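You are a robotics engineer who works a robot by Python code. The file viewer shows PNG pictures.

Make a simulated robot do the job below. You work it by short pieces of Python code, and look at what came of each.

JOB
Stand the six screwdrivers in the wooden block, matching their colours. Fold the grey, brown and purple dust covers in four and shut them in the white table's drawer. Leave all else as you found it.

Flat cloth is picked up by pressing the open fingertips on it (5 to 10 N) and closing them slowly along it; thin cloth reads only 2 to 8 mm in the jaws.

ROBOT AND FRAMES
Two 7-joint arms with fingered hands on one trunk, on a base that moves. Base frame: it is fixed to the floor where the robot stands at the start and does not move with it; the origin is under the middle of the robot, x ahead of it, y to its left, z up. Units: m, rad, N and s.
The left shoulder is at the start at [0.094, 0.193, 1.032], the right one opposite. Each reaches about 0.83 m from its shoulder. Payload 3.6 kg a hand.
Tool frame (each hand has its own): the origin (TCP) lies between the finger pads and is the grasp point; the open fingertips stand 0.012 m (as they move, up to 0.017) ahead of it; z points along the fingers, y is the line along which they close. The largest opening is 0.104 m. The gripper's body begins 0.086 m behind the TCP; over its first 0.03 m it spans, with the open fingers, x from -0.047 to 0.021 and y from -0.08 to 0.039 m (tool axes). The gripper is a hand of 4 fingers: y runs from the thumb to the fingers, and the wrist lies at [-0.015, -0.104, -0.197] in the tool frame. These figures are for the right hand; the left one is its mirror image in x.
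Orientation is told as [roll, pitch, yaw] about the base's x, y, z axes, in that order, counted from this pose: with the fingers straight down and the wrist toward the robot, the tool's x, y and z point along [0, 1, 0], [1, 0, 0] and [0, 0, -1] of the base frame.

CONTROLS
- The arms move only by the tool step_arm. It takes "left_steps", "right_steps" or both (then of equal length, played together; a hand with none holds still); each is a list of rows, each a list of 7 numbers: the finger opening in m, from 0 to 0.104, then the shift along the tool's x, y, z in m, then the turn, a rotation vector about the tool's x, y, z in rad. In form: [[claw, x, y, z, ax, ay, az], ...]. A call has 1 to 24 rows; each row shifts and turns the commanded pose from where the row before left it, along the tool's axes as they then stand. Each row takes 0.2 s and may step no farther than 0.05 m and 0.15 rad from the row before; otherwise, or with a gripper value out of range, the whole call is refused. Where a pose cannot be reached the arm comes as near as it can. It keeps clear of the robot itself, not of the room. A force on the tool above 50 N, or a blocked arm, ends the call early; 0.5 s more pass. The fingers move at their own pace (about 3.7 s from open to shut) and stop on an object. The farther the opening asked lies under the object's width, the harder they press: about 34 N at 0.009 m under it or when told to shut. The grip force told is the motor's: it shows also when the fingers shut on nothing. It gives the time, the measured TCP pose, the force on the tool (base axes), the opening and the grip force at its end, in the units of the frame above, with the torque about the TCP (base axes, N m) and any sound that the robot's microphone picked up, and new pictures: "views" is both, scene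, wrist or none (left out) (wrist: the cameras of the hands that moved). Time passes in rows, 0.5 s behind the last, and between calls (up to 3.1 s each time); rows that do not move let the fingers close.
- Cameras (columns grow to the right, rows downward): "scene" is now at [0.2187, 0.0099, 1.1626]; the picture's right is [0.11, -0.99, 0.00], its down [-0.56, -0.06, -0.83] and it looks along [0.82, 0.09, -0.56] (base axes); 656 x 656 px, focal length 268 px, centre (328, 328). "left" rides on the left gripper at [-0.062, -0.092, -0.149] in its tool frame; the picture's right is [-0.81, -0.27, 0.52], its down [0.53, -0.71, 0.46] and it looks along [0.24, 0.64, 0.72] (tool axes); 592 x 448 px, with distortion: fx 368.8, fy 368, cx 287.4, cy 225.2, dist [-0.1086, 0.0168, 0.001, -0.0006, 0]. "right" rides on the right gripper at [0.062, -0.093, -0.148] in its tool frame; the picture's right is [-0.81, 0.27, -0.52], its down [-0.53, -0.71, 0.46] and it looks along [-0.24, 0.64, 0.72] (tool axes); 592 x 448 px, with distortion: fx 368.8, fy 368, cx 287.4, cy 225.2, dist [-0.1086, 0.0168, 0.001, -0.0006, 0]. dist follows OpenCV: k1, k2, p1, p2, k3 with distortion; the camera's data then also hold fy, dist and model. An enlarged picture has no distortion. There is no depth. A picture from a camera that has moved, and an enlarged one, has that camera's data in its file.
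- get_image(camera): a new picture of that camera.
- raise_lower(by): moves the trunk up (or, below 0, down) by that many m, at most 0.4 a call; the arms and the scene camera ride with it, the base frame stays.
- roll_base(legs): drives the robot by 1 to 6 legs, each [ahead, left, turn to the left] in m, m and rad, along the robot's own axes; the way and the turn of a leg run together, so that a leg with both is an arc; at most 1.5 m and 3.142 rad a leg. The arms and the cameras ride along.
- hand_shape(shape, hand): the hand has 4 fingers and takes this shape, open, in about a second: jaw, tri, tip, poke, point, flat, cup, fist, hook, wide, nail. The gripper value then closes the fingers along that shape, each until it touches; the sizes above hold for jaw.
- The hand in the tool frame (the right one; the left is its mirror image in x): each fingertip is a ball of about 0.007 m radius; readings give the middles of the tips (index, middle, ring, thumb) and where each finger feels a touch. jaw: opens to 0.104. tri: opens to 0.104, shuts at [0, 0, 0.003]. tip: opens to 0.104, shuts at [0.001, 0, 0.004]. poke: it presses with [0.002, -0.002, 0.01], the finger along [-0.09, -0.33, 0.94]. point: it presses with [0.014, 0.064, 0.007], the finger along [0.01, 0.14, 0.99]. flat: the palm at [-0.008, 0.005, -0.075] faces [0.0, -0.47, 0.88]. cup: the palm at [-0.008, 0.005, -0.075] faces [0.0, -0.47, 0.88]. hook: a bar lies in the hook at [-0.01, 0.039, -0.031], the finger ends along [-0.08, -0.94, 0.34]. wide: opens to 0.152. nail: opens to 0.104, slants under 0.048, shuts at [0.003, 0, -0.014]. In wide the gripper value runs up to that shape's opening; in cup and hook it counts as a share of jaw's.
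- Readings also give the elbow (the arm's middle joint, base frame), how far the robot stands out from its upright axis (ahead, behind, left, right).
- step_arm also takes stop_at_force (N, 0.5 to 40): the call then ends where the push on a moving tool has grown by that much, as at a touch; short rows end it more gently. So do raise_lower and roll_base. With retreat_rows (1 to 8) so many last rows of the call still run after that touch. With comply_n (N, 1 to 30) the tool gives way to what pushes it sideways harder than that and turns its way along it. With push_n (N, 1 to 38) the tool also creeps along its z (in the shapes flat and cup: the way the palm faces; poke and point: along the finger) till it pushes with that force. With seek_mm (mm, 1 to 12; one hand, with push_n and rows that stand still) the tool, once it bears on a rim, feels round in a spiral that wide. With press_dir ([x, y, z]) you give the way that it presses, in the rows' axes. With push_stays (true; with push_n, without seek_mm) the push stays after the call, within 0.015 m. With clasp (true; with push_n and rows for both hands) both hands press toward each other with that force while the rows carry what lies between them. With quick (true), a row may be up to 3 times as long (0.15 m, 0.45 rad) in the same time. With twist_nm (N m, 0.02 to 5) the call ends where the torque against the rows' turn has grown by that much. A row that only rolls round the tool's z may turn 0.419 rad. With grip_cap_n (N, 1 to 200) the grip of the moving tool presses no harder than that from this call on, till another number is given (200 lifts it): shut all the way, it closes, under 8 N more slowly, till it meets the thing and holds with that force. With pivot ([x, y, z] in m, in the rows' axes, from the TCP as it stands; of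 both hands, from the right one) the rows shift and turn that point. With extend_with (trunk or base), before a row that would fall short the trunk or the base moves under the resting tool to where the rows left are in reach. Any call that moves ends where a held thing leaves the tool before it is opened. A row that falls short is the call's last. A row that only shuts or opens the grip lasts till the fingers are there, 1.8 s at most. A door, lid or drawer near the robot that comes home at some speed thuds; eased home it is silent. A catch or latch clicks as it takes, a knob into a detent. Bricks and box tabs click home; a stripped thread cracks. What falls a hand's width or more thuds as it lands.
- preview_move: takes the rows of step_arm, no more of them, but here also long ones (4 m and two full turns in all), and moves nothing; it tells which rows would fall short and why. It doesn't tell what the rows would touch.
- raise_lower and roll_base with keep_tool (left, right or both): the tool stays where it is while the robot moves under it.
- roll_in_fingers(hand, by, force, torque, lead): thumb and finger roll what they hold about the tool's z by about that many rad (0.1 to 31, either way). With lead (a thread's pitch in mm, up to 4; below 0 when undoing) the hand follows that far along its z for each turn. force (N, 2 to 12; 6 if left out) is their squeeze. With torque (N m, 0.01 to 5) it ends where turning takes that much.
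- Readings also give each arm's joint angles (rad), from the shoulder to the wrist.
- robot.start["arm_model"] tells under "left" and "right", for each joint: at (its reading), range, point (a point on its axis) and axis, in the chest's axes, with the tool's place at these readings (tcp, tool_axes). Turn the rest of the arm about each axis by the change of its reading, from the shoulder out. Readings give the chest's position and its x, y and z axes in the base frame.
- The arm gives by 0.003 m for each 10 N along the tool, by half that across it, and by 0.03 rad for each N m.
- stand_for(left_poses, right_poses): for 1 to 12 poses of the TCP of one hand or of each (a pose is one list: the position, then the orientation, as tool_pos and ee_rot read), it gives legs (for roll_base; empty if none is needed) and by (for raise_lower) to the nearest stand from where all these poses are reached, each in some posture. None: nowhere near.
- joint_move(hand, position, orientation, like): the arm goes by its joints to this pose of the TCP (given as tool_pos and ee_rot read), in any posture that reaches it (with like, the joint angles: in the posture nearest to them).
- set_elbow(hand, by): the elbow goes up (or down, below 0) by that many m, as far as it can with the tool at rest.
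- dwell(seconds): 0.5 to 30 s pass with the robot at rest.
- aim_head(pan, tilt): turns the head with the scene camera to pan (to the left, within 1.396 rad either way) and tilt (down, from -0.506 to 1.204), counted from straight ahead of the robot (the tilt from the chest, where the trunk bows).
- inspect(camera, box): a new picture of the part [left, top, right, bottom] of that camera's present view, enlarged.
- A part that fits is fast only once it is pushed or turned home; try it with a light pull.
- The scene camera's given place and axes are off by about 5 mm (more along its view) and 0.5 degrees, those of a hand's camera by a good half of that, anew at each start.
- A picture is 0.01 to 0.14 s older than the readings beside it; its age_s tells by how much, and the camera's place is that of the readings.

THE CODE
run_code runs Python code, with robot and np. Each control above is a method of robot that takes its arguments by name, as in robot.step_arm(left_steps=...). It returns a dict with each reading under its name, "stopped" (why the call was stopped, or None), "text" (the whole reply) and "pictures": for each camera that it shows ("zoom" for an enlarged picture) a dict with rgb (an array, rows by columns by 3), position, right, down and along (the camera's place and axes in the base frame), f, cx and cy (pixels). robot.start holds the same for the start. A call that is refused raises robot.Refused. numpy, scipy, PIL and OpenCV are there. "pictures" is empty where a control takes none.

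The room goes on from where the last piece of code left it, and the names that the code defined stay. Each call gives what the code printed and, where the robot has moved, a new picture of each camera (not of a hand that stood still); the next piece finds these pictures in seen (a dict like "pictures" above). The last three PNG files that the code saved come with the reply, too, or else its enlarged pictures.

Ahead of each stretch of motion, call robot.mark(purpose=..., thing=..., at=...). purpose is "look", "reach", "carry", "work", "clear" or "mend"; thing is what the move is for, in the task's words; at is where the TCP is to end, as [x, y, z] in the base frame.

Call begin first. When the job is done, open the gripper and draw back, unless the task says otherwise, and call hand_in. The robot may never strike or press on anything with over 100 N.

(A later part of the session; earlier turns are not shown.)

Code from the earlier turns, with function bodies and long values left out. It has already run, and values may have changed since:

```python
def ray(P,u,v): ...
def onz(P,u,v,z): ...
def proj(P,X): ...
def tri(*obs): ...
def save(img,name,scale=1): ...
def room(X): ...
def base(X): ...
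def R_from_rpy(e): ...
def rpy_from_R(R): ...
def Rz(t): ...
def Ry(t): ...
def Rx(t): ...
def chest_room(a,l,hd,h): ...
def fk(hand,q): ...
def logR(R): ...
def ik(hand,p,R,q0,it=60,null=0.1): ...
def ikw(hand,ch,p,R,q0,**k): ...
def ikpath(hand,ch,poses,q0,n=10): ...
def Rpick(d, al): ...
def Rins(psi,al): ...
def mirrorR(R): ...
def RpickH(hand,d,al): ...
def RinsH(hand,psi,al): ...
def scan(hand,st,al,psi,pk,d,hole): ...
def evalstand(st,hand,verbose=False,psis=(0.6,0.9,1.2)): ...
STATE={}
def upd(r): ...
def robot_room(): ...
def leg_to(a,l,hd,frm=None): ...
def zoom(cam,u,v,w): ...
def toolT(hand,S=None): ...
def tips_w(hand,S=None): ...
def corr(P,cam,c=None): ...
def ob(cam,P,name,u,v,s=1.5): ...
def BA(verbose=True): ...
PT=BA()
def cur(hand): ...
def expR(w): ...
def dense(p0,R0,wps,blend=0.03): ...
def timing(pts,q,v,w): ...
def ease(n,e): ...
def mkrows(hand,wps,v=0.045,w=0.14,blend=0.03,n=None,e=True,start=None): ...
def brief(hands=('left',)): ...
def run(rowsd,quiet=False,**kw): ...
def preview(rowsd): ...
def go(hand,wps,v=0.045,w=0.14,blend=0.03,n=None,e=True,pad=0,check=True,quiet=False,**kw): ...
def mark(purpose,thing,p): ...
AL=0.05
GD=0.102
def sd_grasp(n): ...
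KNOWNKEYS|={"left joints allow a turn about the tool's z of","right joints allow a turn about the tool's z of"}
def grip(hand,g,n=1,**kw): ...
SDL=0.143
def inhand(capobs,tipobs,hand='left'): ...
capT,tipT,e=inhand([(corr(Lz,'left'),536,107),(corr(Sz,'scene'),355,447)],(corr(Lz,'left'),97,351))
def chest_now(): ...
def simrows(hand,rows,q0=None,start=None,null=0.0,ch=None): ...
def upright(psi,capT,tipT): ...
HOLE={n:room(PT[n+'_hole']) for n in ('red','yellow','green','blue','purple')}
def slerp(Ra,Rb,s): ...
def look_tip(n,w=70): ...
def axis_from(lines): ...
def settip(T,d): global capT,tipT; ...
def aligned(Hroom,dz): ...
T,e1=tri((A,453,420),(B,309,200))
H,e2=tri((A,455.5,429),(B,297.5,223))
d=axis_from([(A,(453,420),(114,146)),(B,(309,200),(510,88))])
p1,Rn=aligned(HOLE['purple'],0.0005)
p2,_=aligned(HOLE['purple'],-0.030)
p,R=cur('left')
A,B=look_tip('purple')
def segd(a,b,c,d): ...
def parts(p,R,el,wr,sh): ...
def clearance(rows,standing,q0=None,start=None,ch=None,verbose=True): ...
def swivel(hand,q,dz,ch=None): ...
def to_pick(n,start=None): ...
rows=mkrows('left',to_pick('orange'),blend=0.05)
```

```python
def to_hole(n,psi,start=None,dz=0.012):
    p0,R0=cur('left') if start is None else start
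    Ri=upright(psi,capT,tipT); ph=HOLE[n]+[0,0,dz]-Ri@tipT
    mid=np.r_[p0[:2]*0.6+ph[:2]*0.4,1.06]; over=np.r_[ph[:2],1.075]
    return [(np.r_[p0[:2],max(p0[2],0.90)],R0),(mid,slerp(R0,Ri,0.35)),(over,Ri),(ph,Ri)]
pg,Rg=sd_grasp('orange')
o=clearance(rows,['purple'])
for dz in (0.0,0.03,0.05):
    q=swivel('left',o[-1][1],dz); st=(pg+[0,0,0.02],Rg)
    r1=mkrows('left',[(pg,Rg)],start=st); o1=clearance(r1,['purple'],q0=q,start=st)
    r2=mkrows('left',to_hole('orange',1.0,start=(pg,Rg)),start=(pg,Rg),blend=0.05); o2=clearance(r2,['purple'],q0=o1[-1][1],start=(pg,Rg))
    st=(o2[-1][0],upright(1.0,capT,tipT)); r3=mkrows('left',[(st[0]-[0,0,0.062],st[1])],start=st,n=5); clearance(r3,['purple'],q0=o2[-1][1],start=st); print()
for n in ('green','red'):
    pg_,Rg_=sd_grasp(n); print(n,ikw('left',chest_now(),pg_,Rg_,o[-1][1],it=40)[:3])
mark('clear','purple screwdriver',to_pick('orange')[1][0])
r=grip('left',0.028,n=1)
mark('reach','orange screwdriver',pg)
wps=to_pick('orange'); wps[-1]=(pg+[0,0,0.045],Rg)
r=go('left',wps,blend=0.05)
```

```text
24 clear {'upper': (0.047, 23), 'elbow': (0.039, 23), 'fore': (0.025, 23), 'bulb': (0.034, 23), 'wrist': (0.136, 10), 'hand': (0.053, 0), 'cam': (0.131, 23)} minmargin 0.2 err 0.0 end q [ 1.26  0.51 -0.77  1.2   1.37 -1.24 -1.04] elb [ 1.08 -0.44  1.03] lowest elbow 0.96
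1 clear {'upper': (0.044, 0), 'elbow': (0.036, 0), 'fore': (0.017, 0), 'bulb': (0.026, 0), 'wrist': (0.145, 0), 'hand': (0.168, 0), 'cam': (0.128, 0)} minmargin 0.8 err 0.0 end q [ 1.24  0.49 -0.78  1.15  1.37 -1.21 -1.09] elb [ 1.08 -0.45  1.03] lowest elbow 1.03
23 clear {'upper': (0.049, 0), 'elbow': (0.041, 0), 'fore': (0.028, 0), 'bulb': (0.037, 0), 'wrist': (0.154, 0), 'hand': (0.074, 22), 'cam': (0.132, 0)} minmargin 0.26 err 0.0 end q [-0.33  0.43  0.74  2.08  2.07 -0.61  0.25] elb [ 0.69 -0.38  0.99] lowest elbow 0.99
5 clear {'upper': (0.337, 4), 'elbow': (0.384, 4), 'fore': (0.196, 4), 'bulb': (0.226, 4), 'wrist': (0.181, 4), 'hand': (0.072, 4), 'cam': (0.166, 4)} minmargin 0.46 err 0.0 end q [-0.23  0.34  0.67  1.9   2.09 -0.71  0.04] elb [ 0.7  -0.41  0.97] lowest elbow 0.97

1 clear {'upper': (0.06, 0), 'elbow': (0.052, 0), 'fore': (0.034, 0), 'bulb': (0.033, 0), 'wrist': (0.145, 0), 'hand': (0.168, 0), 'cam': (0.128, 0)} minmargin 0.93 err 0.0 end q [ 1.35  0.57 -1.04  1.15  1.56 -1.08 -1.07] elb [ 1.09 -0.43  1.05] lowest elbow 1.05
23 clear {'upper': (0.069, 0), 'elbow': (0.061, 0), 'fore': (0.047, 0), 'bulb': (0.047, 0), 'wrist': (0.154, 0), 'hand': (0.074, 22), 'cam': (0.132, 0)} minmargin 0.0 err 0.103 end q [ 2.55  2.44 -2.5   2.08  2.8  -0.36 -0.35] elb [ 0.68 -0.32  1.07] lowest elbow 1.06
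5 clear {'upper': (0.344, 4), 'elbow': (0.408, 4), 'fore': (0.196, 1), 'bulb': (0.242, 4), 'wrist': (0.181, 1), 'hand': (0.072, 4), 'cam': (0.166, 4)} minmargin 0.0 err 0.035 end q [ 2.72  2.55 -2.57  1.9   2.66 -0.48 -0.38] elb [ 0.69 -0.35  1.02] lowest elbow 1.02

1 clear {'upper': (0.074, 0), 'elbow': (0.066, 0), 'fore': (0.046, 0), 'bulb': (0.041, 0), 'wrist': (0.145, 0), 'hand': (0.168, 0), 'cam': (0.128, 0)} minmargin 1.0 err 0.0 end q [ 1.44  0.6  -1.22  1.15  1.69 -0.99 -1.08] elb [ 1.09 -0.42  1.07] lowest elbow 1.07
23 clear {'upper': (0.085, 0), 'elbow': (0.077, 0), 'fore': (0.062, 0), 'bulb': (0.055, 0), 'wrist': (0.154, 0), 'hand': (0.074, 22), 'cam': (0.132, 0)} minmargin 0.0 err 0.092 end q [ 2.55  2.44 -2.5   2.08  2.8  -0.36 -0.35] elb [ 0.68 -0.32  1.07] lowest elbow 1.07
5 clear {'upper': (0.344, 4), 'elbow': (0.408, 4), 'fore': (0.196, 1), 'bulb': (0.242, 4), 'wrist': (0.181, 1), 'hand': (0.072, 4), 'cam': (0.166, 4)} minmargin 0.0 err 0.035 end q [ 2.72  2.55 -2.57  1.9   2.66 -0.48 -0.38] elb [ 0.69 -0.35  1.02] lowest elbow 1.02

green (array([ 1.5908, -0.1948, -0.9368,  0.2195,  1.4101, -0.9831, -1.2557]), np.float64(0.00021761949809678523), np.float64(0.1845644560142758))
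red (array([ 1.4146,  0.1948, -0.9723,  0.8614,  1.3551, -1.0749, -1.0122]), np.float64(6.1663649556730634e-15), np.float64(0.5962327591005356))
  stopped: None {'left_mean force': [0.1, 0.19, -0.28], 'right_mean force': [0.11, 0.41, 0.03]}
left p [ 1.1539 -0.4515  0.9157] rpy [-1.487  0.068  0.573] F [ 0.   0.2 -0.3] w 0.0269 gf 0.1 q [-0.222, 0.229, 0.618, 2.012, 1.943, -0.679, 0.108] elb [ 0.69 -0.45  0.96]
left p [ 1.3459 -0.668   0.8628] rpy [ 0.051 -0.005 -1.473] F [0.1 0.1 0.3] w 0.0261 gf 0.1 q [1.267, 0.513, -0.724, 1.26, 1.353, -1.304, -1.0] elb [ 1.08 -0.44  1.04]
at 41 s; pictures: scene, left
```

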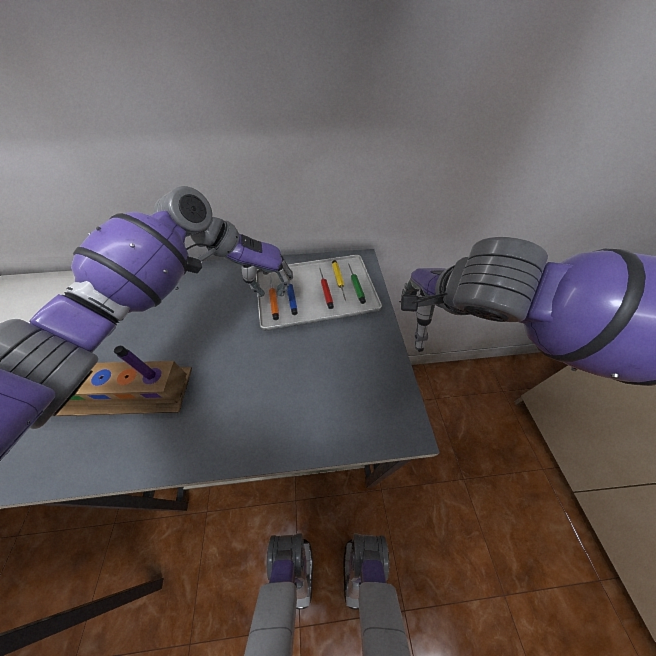

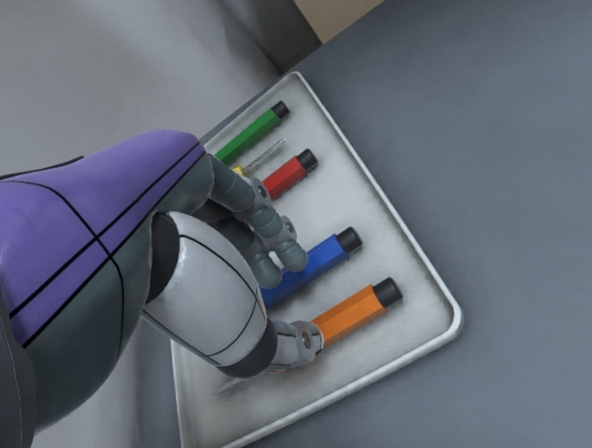

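```python
KNOWNKEYS|={'left_mean force','right_mean force','left_touch','right_touch'}
def pick(n):
    pg,Rg=sd_grasp(n)
    r=go('left',[(pg,Rg,0.0245)],n=5,stop_at_force=4,quiet=True)
    if r['stopped']: brief(); raise RuntimeError('touched')
    r=grip('left',0.0,n=2,grip_cap_n=12); print(r.get('left_touch'))
    t=r.get('left_touch')
    if not t or sum(x is not None for x in t)<3: raise RuntimeError('grip?')
def carry(n,psi,standing):
    wps=to_hole(n,psi); rows=mkrows('left',wps,blend=0.05,w=0.13); clearance(rows,standing)
    mark('carry',n+' screwdriver',wps[-1][0])
    if not preview({'left':rows}): raise RuntimeError('reach')
    r=run({'left':rows}); print(r.get('left_touch'))
HOLE['orange']=HOLE['purple']+[0.0035,0.0448,0]
for i,n in enumerate(['blue','green','yellow','red']): HOLE[n]=HOLE['purple']+np.array([0.0035,0.0448,0])*(i+2)
pick('orange'); carry('orange',1.0,['purple']); A,B=look_tip('orange')
```

```text
left p [ 1.3461 -0.6669  0.8167] rpy [ 0.051  0.003 -1.473] F [0.1 0.5 1.6] w 0.0129 gf 12.0 q [1.223, 0.473, -0.735, 1.157, 1.333, -1.236, -1.093] elb [ 1.08 -0.45  1.02]
[[-0.0097, 0.0082, 0.0045], [0.0091, 0.0084, 0.0041], None, [-0.0005, -0.0096, 0.0041]]
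24 clear {'upper': (0.046, 0), 'elbow': (0.038, 0), 'fore': (0.026, 0), 'bulb': (0.037, 0), 'wrist': (0.154, 0), 'hand': (0.074, 23), 'cam': (0.132, 0)} minmargin 0.26 err 0.0 end q [-0.27  0.38  0.77  2.07  1.97 -0.69  0.32] elb [ 0.69 -0.4   0.98] lowest elbow 0.98
left p [ 1.1578 -0.4077  0.9796] rpy [-1.489  0.066  0.576] F [ 0.2  0.3 -0.4] w 0.0129 gf 12.2 q [-0.281, 0.38, 0.759, 2.077, 1.981, -0.668, 0.307] elb [ 0.69 -0.4   0.98]
[[-0.0087, 0.0078, 0.0042], [0.0092, 0.0076, 0.0049], None, [-0.0008, -0.0102, 0.0047]]
pred scene tip [475.4 429.6] hole [496.  446.9] cap [ 73.7 148. ]
pred left tip [335.4 203.5] hole [273.9 228.8]
at 50 s; pictures: scene, left, 095_zoom.png, 096_zoom.png
```

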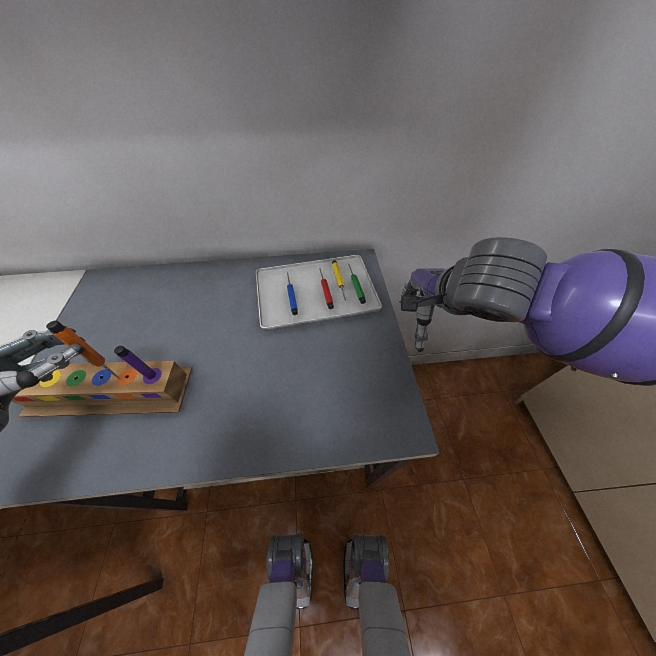

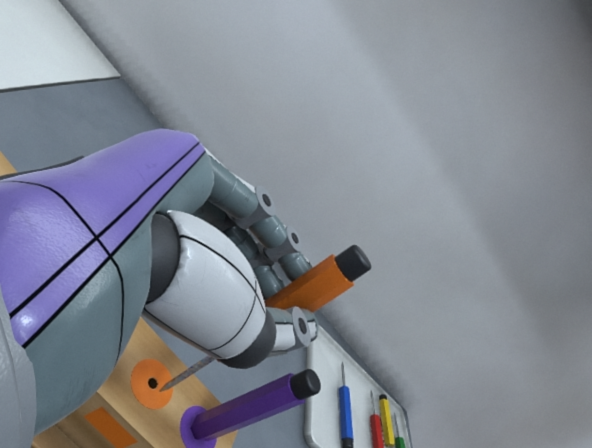

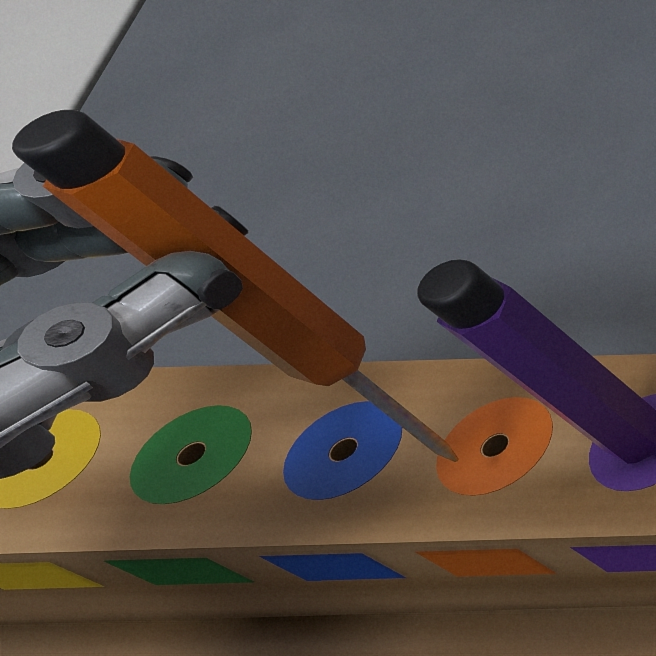

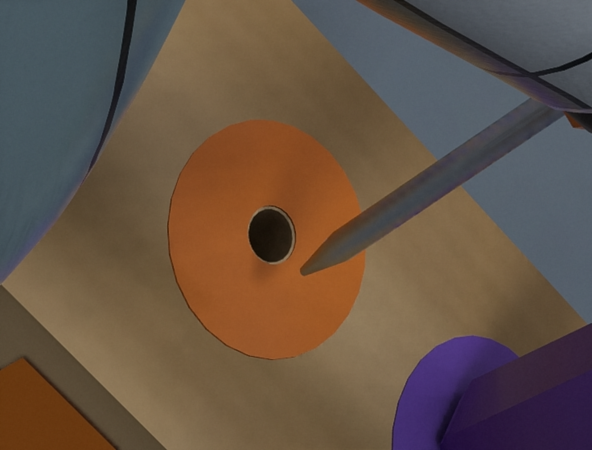

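```python
def measure(n,tA,tB_,hA,hB,cA,sB):
    T,e1=tri((A,*tA),(B,*tB_)); H,e2=tri((A,*hA),(B,*hB)); d=axis_from([(A,tA,cA),(B,tB_,sB)])
    print('T',room(T),e1,'H',room(H),e2,'tip-hole',room(T-H),'axis',room(d)); settip(T,d); HOLE[n]=room(H); print('in hand',tipT,capT)
measure('orange',(458,460),(301,273),(495,445),(272,235),(52,133),(545,107))
pn,Rn=aligned(HOLE['orange'],0.002)
r=go('left',[(pn,Rn)],n=4)
A,B=look_tip('orange')
```

```text
T [ 1.1505 -0.4157  0.8765] [0.0008, 0.0008] H [ 1.1616 -0.4148  0.8633] [0.0007, 0.0007] tip-hole [-0.0112 -0.0009  0.0131] axis [0.0976 0.0343 0.9946]
in hand [ 0.103  -0.0037  0.0112] [-0.0396  0.0013  0.003 ]
left p [ 1.1585 -0.4098  0.9683] rpy [-1.513 -0.031  0.578] F [ 0.1  0.4 -0.5] w 0.0129 gf 12.0 q [-0.194, 0.288, 0.756, 2.012, 2.033, -0.744, 0.108] elb [ 0.7  -0.43  0.96]
pred scene tip [466.9 429.4] hole [471.4 429.3] cap [ 79.1 156.3]
pred left tip [307.4 214.8] hole [303.8 217.1]
at 52 s; pictures: scene, left, 102_zoom.png, 103_zoom.png
```

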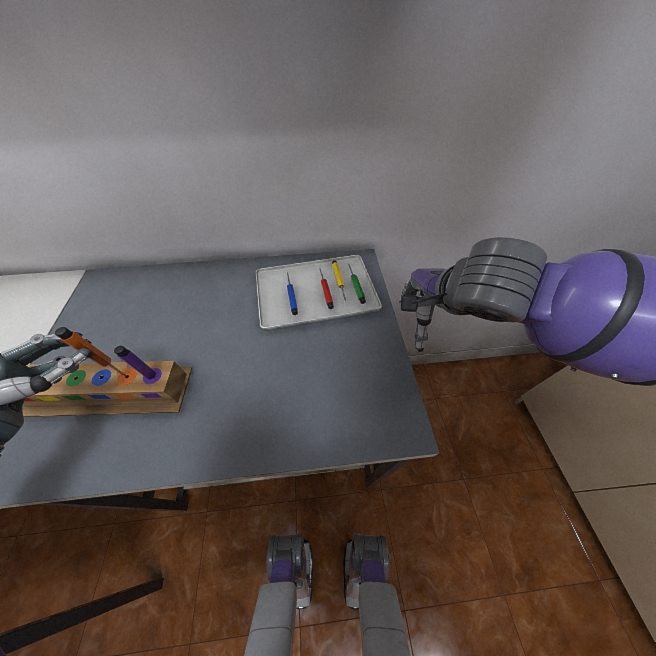

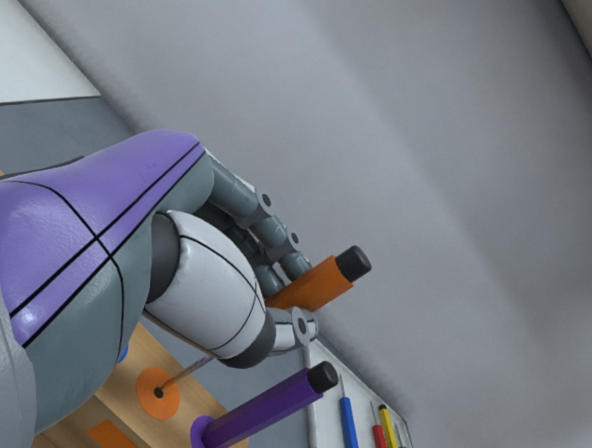

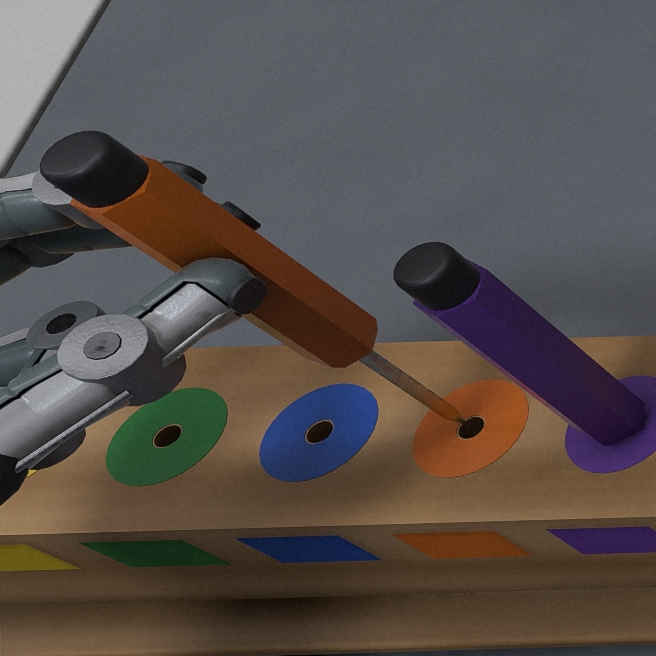

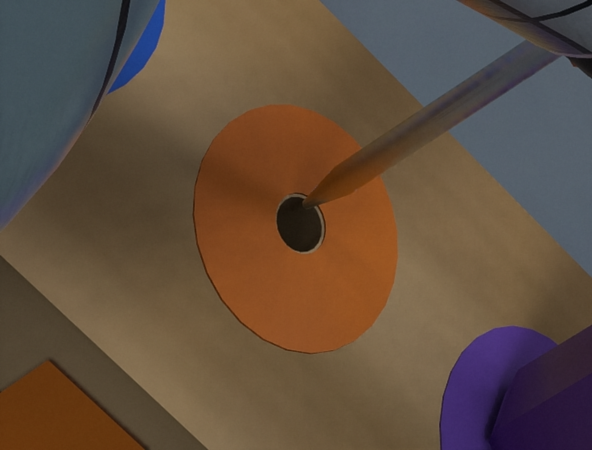

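```python
measure('orange',(467,423),(303,207),(470.5,427),(300.5,223),(80,152),(545,47))
def insert(n,depth=0.050):
    p1,Rn=aligned(HOLE[n],0.0); p2,_=aligned(HOLE[n],-depth); p,R=cur('left')
    mark('work',n+' screwdriver',p2)
    k=2 if np.linalg.norm(p1-p)<0.006 else 4
    rows=mkrows('left',[(p1,Rn)],n=k,e=False)+mkrows('left',[(p2,Rn)],n=10,e=False,start=(p1,Rn))
    r=run({'left':rows},stop_at_force=2.5); p,R=cur('left'); print('tip depth',(p+R@tipT-HOLE[n]).round(4))
    return r
r=insert('orange'); A,B=look_tip('orange')
```

```text
T [ 1.1629 -0.4137  0.8641] [0.0006, 0.0006] H [ 1.1616 -0.4148  0.8633] [0.0008, 0.0008] tip-hole [0.0012 0.001  0.0007] axis [-0.0082 -0.0075  0.9999]
in hand [ 0.1037 -0.0017  0.0117] [-0.039   0.0012  0.0037]
left p [ 1.1584 -0.4102  0.9175] rpy [-1.515 -0.019  0.576] F [-0.2  0.2 -0.4] w 0.0129 gf 12.2 q [-0.126, 0.227, 0.721, 1.862, 2.056, -0.824, -0.045] elb [ 0.71 -0.45  0.94]
tip depth [ 0.0002 -0.0002 -0.0501]
pred scene tip [447. 411.] hole [352.1 345.6] cap [128.2 186.4]
pred left tip [166.1 308.3] hole [449.7 120.3]
at 55 s; pictures: scene, left, 108_zoom.png, 109_zoom.png
```

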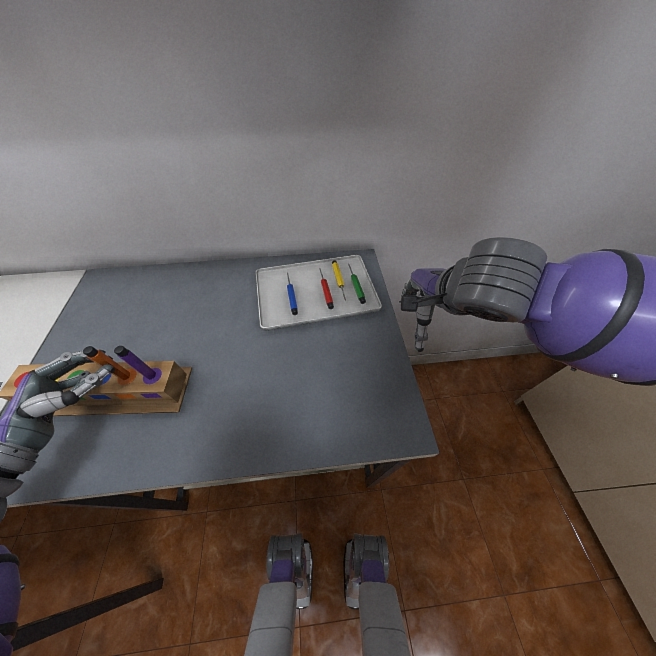

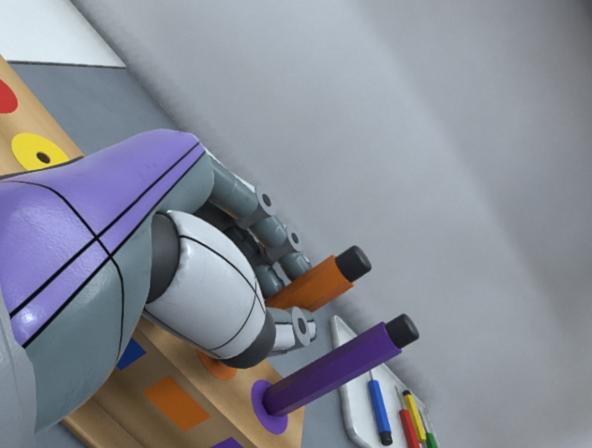

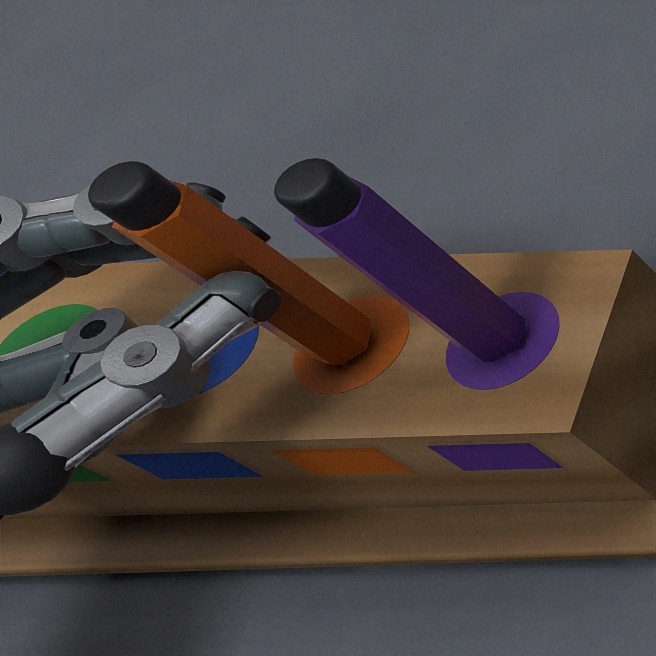

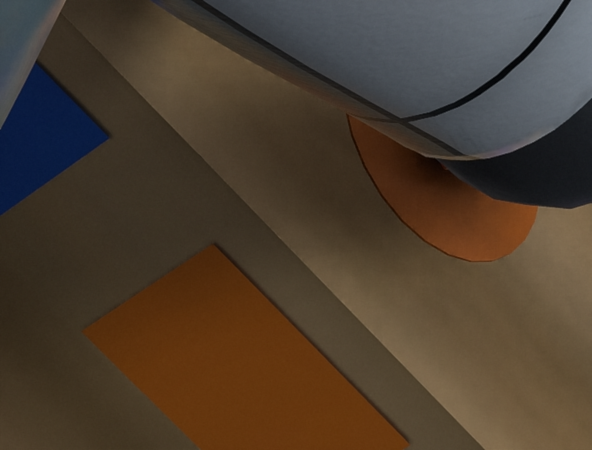

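```python
def minclear(rows,standing):
    ch=chest_now(); o=simrows('left',rows); p,R=cur('left'); sh=ch[0]+ch[1]@[0.02,0.1926,0]; m=9
    for row,x in zip(rows,o):
        R=R@expR(row[4:7])
        for k,(a,b,rad) in parts(x[0],R,x[4],x[5],sh).items(): m=min([m]+[segd(a,b,HOLE[n],HOLE[n]+[0,0,0.088])-rad-0.009 for n in standing])
    return m
def release_and_reach(prev,n,standing):
    pg,Rg=sd_grasp(n); wps=to_pick(n)
    rr=mkrows('left',wps+[(pg,Rg)],blend=0.05); clearance(rr,standing)
    if minclear(rr,standing)<0.012: raise RuntimeError('tight')
    mark('clear',prev+' screwdriver',wps[1][0]); grip('left',0.028,n=1,quiet=True)
    mark('reach',n+' screwdriver',pg); go('left',wps,blend=0.05)
release_and_reach('orange','blue',['purple','orange'])
pick('blue'); carry('blue',1.0,['purple','orange']); A,B=look_tip('blue')
```

```text
24 clear {'upper': (0.038, 23), 'elbow': (0.03, 23), 'fore': (0.032, 23), 'bulb': (0.058, 23), 'wrist': (0.11, 10), 'hand': (0.049, 0), 'cam': (0.154, 11)} minmargin 0.35 err 0.0 end q [ 1.29  0.37 -0.81  1.05  1.32 -1.19 -1.07] elb [ 1.09 -0.48  1.03] lowest elbow 0.95
left p [ 1.3584 -0.7111  0.8361] rpy [ 0.052  0.002 -1.468] F [0.  0.4 0.5] w 0.0273 gf 0.1 q [1.3, 0.382, -0.777, 1.103, 1.299, -1.23, -1.025] elb [ 1.09 -0.48  1.03]
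left p [ 1.3578 -0.7114  0.8172] rpy [ 0.054  0.    -1.468] F [0.  0.  1.1] w 0.014 gf 12.1 q [1.281, 0.365, -0.777, 1.059, 1.295, -1.199, -1.066] elb [ 1.09 -0.48  1.03]
[[-0.008, 0.0088, 0.0054], [0.0076, 0.0071, 0.0059], None, [0.0001, -0.0103, 0.0048]]
24 clear {'upper': (0.039, 0), 'elbow': (0.031, 0), 'fore': (0.037, 0), 'bulb': (0.065, 0), 'wrist': (0.129, 12), 'hand': (0.07, 23), 'cam': (0.156, 5)} minmargin 0.43 err 0.0 end q [-0.17  0.38  0.83  1.9   2.11 -0.82  0.12] elb [ 0.72 -0.4   0.97] lowest elbow 0.97
left p [ 1.1636 -0.3647  0.9792] rpy [-1.517 -0.019  0.569] F [-0.2  0.1 -0.7] w 0.0137 gf 12.7 q [-0.182, 0.4, 0.82, 1.89, 2.129, -0.803, 0.11] elb [ 0.72 -0.39  0.97]
[[-0.0091, 0.0071, 0.0054], [0.0082, 0.0068, 0.0066], None, [-0.0014, -0.0107, 0.0048]]
pred scene tip [494.3 428.3] hole [520.5 450.9] cap [ 42.4 146. ]
pred left tip [339.6 189.9] hole [274.8 240.9]
at 70 s; pictures: scene, left, 121_zoom.png, 122_zoom.png
```

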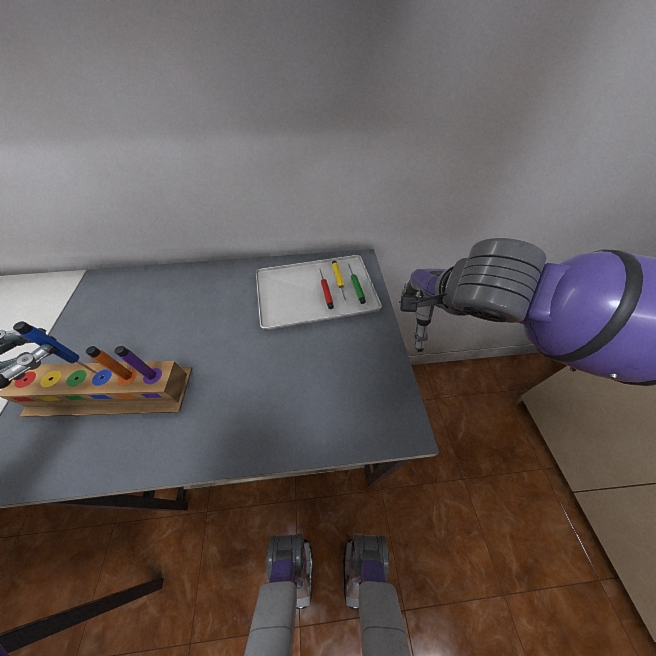

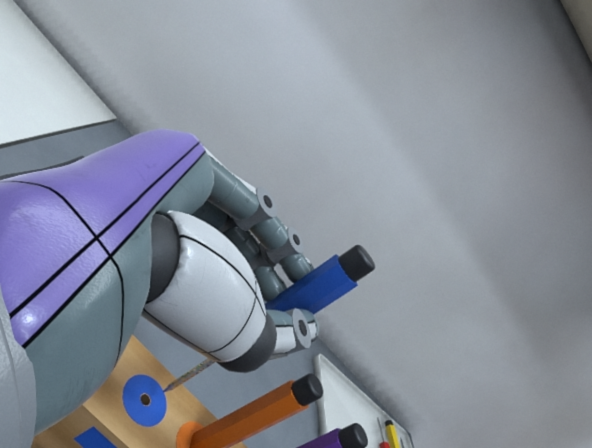

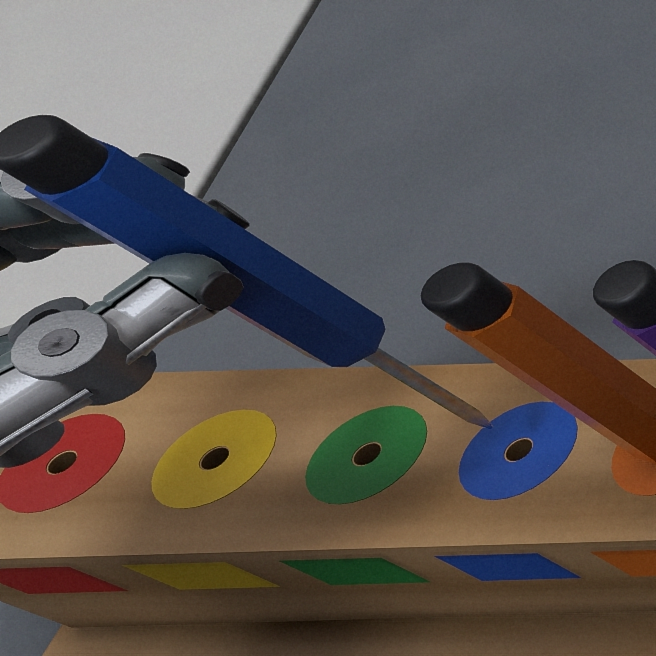

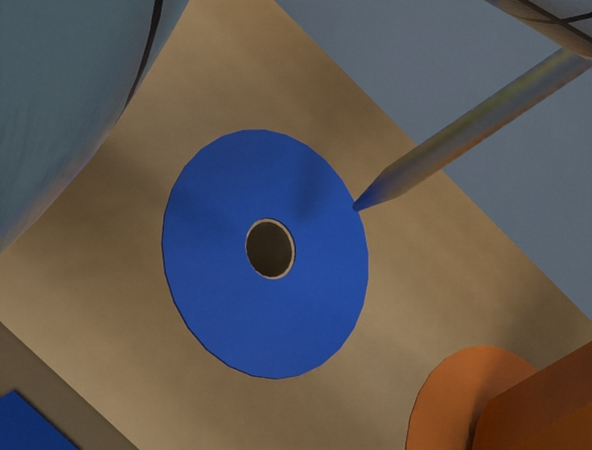

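```python
measure('blue',(491,427),(353,209),(519,449),(270.5,249),(35,139),(578,59))
r=insert('blue',0.051); A,B=look_tip('blue')
```

```text
T [ 1.1651 -0.3715  0.8776] [0.0009, 0.0009] H [ 1.1651 -0.3698  0.8631] [0.0009, 0.0009] tip-hole [ 0.0001 -0.0017  0.0144] axis [0.0067 0.0061 1.    ]
in hand [ 0.1011 -0.0043  0.012 ] [-0.0416 -0.0003  0.0041]
  stopped: stopped in row 14 (left hand): the force on the tool changed by as much as was asked; the commanded pose now lies on the row's line, as far along as the tool got {'stopped in row 14 (left hand)': "the force on the tool changed by as much as was asked; the commanded pose now lies on the row's line, as far along as the tool got"}
left p [ 1.162  -0.3635  0.9145] rpy [-1.513 -0.028  0.568] F [0.5 0.3 1.7] w 0.0133 gf 12.3 q [-0.082, 0.325, 0.775, 1.695, 2.142, -0.916, -0.098] elb [ 0.73 -0.42  0.95]
tip depth [-0.001   0.0004 -0.0503]
pred scene tip [462.5 407.6] hole [358.6 338.5] cap [105.4 185. ]
pred left tip [162.4 314.3] hole [453.3 118.2]
at 74 s; pictures: scene, left, 127_zoom.png, 128_zoom.png
```

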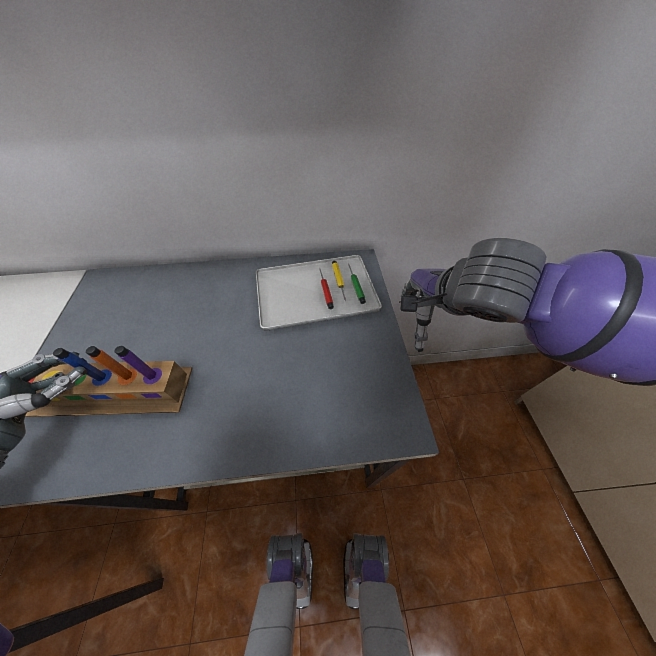

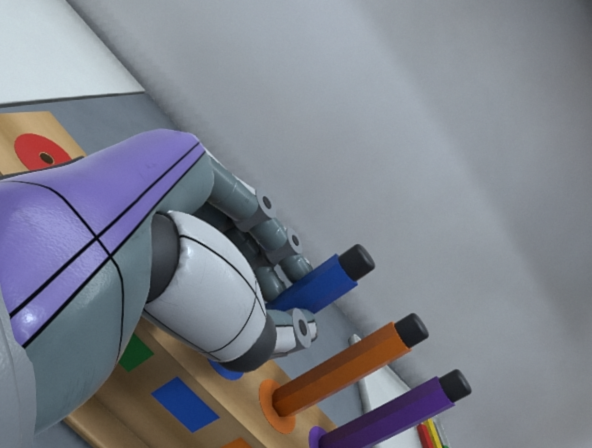

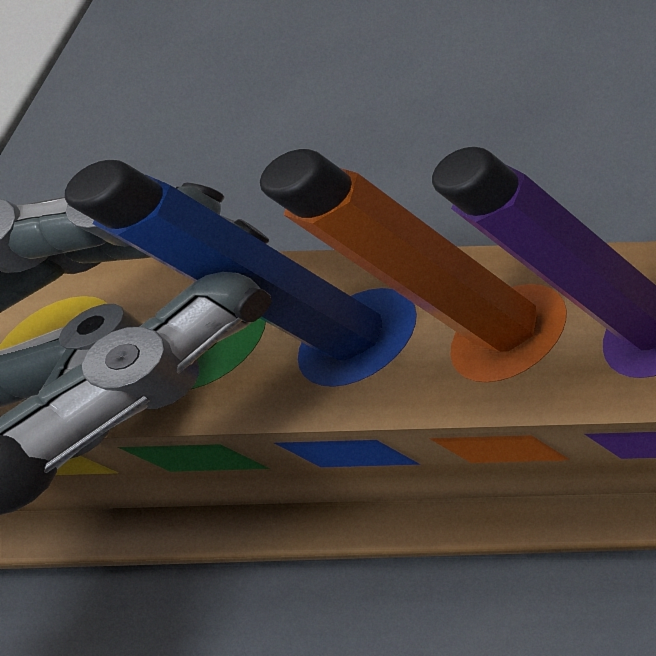

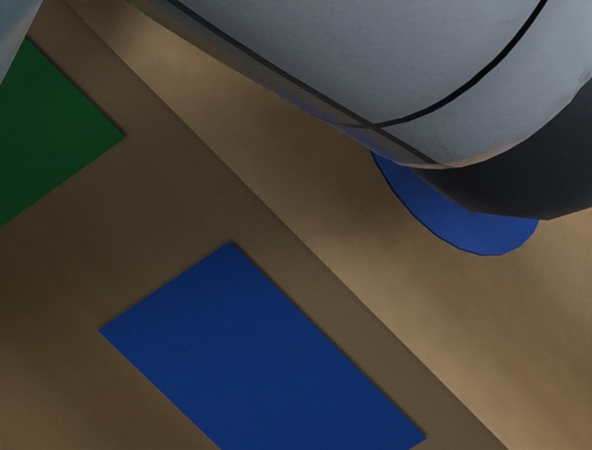

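```python
ALS={'green':0.12}
def sd_grasp(n):
    t=room(PT[n+'_tip']); ang=0.102+(np.pi if n=='yellow' else 0)
    d=np.array([np.cos(ang),np.sin(ang),0]); p=t-GD*d; p[2]=0.8165
    return p,RpickH('left',d,ALS.get(n,AL))
pg,Rg=sd_grasp('green'); rr=mkrows('left',to_pick('green')+[(pg,Rg)],blend=0.05); clearance(rr,['purple','orange','blue']); ok=preview({'left':rr}); print(ok)
if ok:
    release_and_reach('blue','green',['purple','orange','blue'])
    Lz=corr(zoom('left',270,330,260),'left'); print(proj(Lz,PT['green_cap']),proj(Lz,PT['green_tip']))
```

```text
25 clear {'upper': (0.055, 18), 'elbow': (0.047, 18), 'fore': (0.065, 18), 'bulb': (0.084, 14), 'wrist': (0.082, 9), 'hand': (0.05, 0), 'cam': (0.151, 11)} minmargin 0.33 err 0.0 end q [ 1.48 -0.07 -0.96  0.57  1.26 -0.96 -1.06] elb [ 1.11 -0.62  1.07] lowest elbow 0.95
True
25 clear {'upper': (0.055, 18), 'elbow': (0.047, 18), 'fore': (0.065, 18), 'bulb': (0.084, 14), 'wrist': (0.082, 9), 'hand': (0.05, 0), 'cam': (0.151, 11)} minmargin 0.33 err 0.0 end q [ 1.48 -0.07 -0.96  0.57  1.26 -0.96 -1.06] elb [ 1.11 -0.62  1.07] lowest elbow 0.95
left p [ 1.3759 -0.8772  0.8367] rpy [ 0.119 -0.002 -1.466] F [-0.1 -0.8 -0.4] w 0.0289 gf 0.1 q [1.501, -0.033, -0.981, 0.649, 1.262, -0.993, -0.99] elb [ 1.12 -0.61  1.08]
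[[540.9064  73.8574]] [[128.8303 344.3331]]
at 81 s; pictures: scene, left, 134_zoom.png
```

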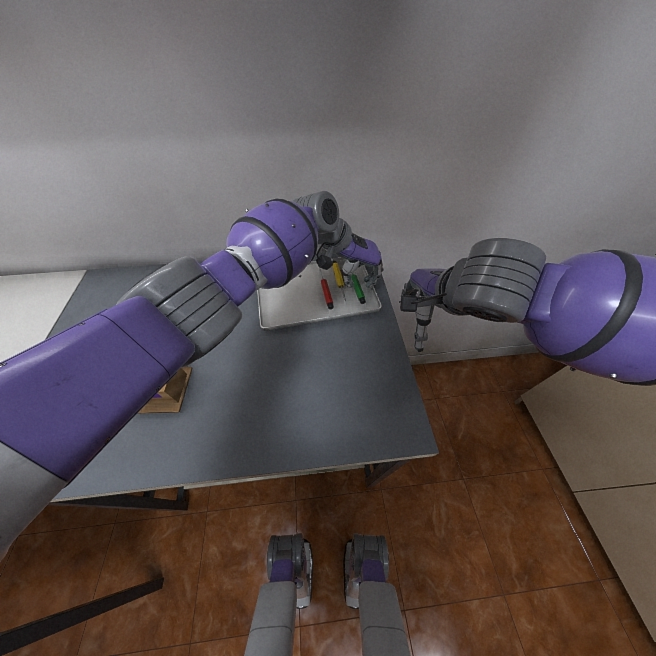

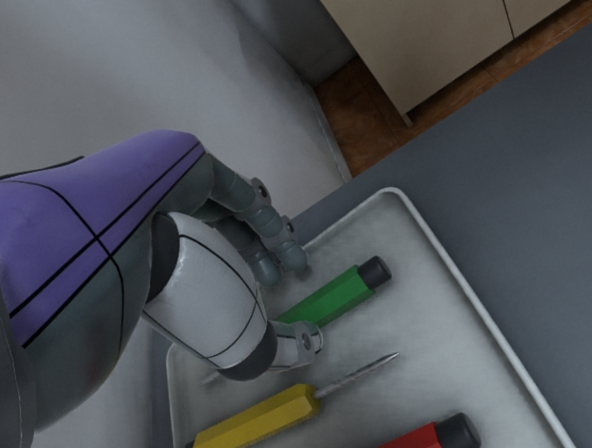

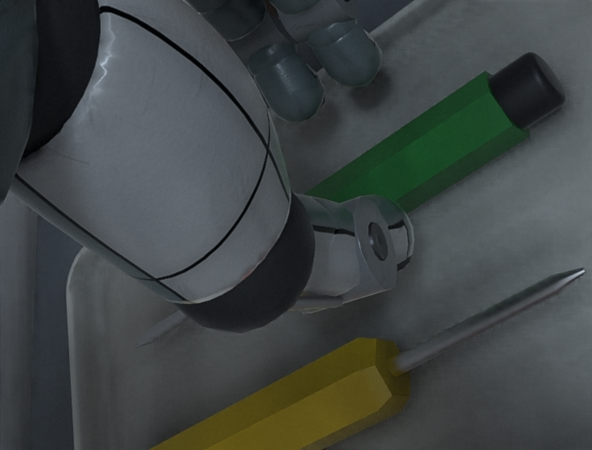

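```python
c=onz(Lz,549,77,0.8125); t=onz(Lz,138,346,0.8125); print(room(c),room(t),room(PT['green_cap']),room(PT['green_tip'])); print('yellow tip',room(onz(Lz,585,270,0.8125)),room(onz(Lz,397,366,0.8125)))
PT['green_tip']=PT['green_tip']+0.7*((c-PT['green_cap'])+(t-PT['green_tip']))/2
pick('green')
tipT=np.array([0.102,-0.003,0.017]); capT=np.array([-0.040,0.0,0.001])
carry('green',1.0,['purple','orange','blue'])
robot.mark(purpose='look',thing='green hole',at=STATE['left_tool_pos'])
upd(robot.aim_head(pan=0.6,tilt=0.85))
A,B=look_tip('green')
```

```text
[ 1.3323 -0.8799  0.8125] [ 1.4719 -0.8655  0.8125] [ 1.3335 -0.8812  0.8131] [ 1.4753 -0.867   0.8129]
yellow tip [ 1.3407 -0.8389  0.8125] [ 1.3886 -0.8353  0.8125]
left p [ 1.3725 -0.8766  0.8182] rpy [ 0.119 -0.002 -1.464] F [ 0.  -0.1  1.4] w 0.0133 gf 5.1 q [1.503, -0.033, -1.077, 0.609, 1.36, -0.929, -1.021] elb [ 1.12 -0.61  1.07]
[[-0.0095, 0.0085, 0.0047], [0.0075, 0.0069, 0.0057], None, [0.0002, -0.0108, 0.0059]]
24 clear {'upper': (0.067, 4), 'elbow': (0.059, 4), 'fore': (0.075, 4), 'bulb': (0.093, 6), 'wrist': (0.106, 13), 'hand': (0.071, 23), 'cam': (0.173, 13)} minmargin 0.3 err 0.0 end q [-0.38  0.66  0.77  1.76  2.55 -0.68 -0.18] elb [ 0.71 -0.33  1.03] lowest elbow 1.03
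  stopped: stopped in row 3 (left hand): the held thing left the tool; the commanded pose is now the measured one {'stopped in row 3 (left hand)': 'the held thing left the tool; the commanded pose is now the measured one'}
left p [ 1.3668 -0.8614  0.9043] rpy [ 0.098 -0.035 -1.429] F [0.1 0.2 0. ] w 0.0 gf 5.0 q [1.567, 0.161, -1.105, 1.0, 1.354, -1.042, -0.717] elb [ 1.13 -0.56  1.09]
None
pred scene tip [325.6 173.8] hole [-1278.    274.3] cap [365.7 472.1]
pred left tip [-1234.7   131.7] hole [-2546.4 -3149.5]
at 86 s; pictures: scene, left, 144_zoom.png, 145_zoom.png
```

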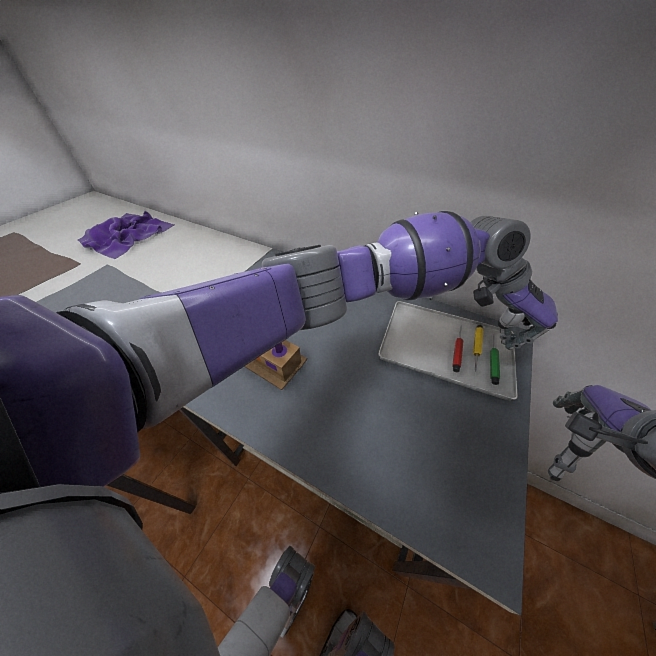

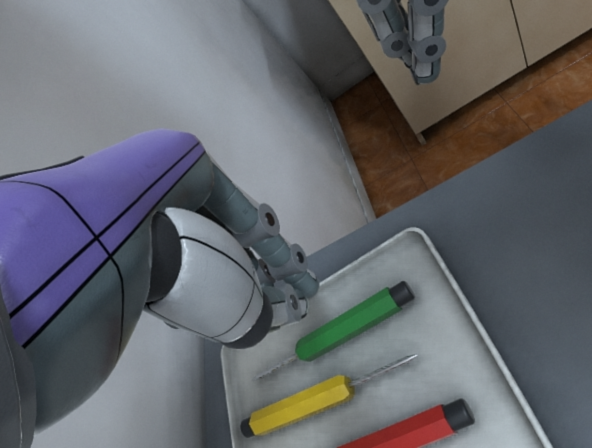

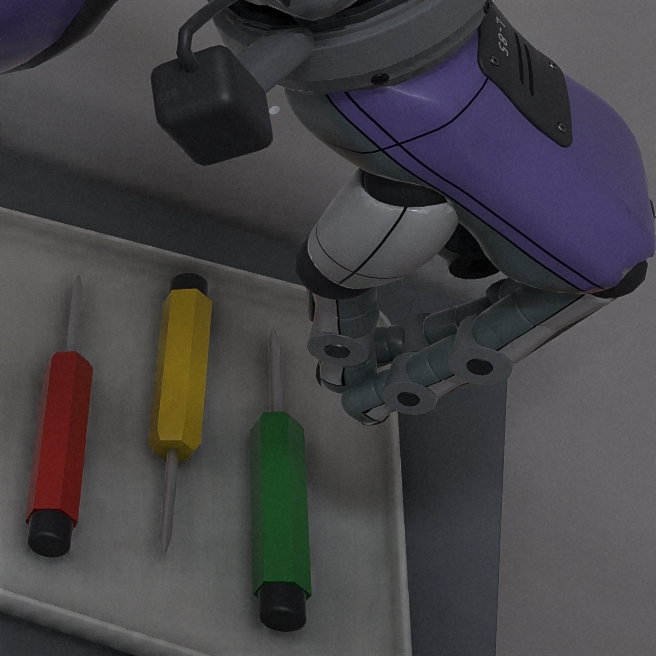

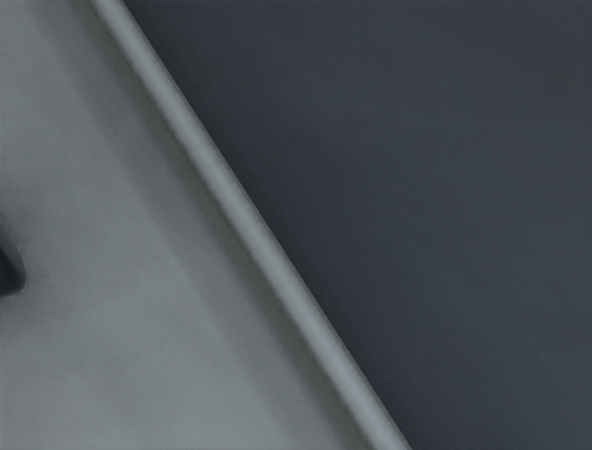

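```python
Lz=corr(zoom('left',330,350,220),'left'); print(proj(Lz,PT['green_cap']),proj(Lz,PT['green_tip']),proj(Lz,PT['yellow_tip']))
print(proj(A,PT['green_cap']),proj(A,PT['green_tip']),proj(A,PT['yellow_tip']),proj(A,PT['red_tip']),proj(A,PT['red_cap']))
```

```text
[[488.4691  60.1554]] [[ 88.6718 285.6342]] [[521.4142 229.6841]]
[[287.8718 615.8065]] [[285.0318 332.166 ]] [[167.5962 554.7467]] [[ 72.841  272.2597]] [[ 41.5886 540.9369]]
at 86 s; pictures: 147_zoom.png
```

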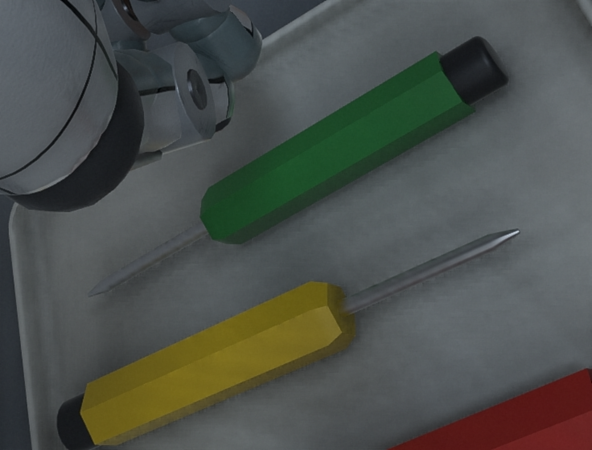

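```python
SDP={}
def set_sd(n,t,c):
    t=room(t); c=room(c); d=t-c; d[2]=0; d/=np.linalg.norm(d); mid=(t+c)/2; SDP[n]=(mid+d*SDL/2,d); print(n,t,c,np.arctan2(d[1],d[0]))
t,e1=tri((Lz,88,295),(A,273,329)); c,e2=tri((Lz,494,61),(A,283,617)); print(e1,e2); set_sd('green',t,c)
print(room(onz(Lz,88,295,0.8125)),room(onz(Lz,494,61,0.8125)))
t,e1=tri((Lz,521,231),(A,163.5,553)); print('yellow tip',room(t),e1)
ZG=0.8153
def sd_grasp(n):
    if n in SDP: t,d=SDP[n]
    else:
        t=room(PT[n+'_tip']); ang=0.102+(np.pi if n=='yellow' else 0); d=np.array([np.cos(ang),np.sin(ang),0])
    p=t-GD*d; p[2]=ZG
    return p,RpickH('left',d,ALS.get(n,AL))
ALS={'green':0.06}
pg,Rg=sd_grasp('green'); print(pg)
rr=mkrows('left',[(pg+[0,0,0.02],Rg),(pg,Rg)]); clearance(rr,['purple']); print(preview({'left':rr}))
mark('mend','green screwdriver',pg)
go('left',[(pg+[0,0,0.02],Rg,0.026)],n=7)
r=go('left',[(pg,Rg,0.026)],n=5,stop_at_force=5)
print(STATE['left_fingertips'])
r=grip('left',0.0,n=2,grip_cap_n=12); print(r.get('left_touch'),STATE['left_fingertips'])
```

```text
[0.0009, 0.0009] [0.0003, 0.0003]
green [ 1.4727 -0.8621  0.8136] [ 1.3322 -0.88    0.8133] 0.12654921250458964
[ 1.4743 -0.8634  0.8125] [ 1.3324 -0.8807  0.8125]
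yellow tip [ 1.3413 -0.8396  0.8116] [0.0006, 0.0006]
[ 1.3722 -0.8749  0.8153]
3 clear {'upper': (0.113, 0), 'elbow': (0.105, 0), 'fore': (0.123, 0), 'bulb': (0.188, 0), 'wrist': (0.303, 0), 'hand': (0.326, 0), 'cam': (0.316, 0)} minmargin 0.31 err 0.0 end q [ 1.54 -0.09 -1.07  0.44  1.45 -0.95 -1.1 ] elb [ 1.12 -0.63  1.09] lowest elbow 1.09
True
left p [ 1.3718 -0.8747  0.8353] rpy [ 0.061  0.    -1.44 ] F [0.2 0.4 0.1] w 0.0254 gf 0.0 q [1.539, -0.035, -1.077, 0.59, 1.398, -0.983, -0.981] elb [ 1.12 -0.62  1.09]
left p [ 1.3721 -0.8752  0.8168] rpy [ 0.061 -0.002 -1.447] F [0.4 0.1 2. ] w 0.0254 gf 0.1 q [1.569, -0.08, -1.211, 0.445, 1.588, -0.92, -1.096] elb [ 1.12 -0.63  1.09]
[[-0.0089, 0.0204, 0.0033], [0.0088, 0.0197, 0.0044], [0.0254, -0.0071, -0.0551], [0.0, -0.0219, 0.0028]]
left p [ 1.3729 -0.8751  0.8169] rpy [ 0.061 -0.002 -1.448] F [ 0.4 -0.4  3.1] w 0.0125 gf 12.1 q [1.571, -0.086, -1.208, 0.431, 1.59, -0.922, -1.107] elb [ 1.12 -0.63  1.09]
[[-0.011, 0.0103, 0.0058], [0.0074, 0.0088, 0.005], None, [-0.0003, -0.0091, 0.0057]] [[-0.0104, 0.0128, 0.0041], [0.008, 0.0139, 0.0034], [0.0244, -0.0072, -0.0605], [-0.0005, -0.0139, 0.0027]]
at 91 s; pictures: scene, left
```

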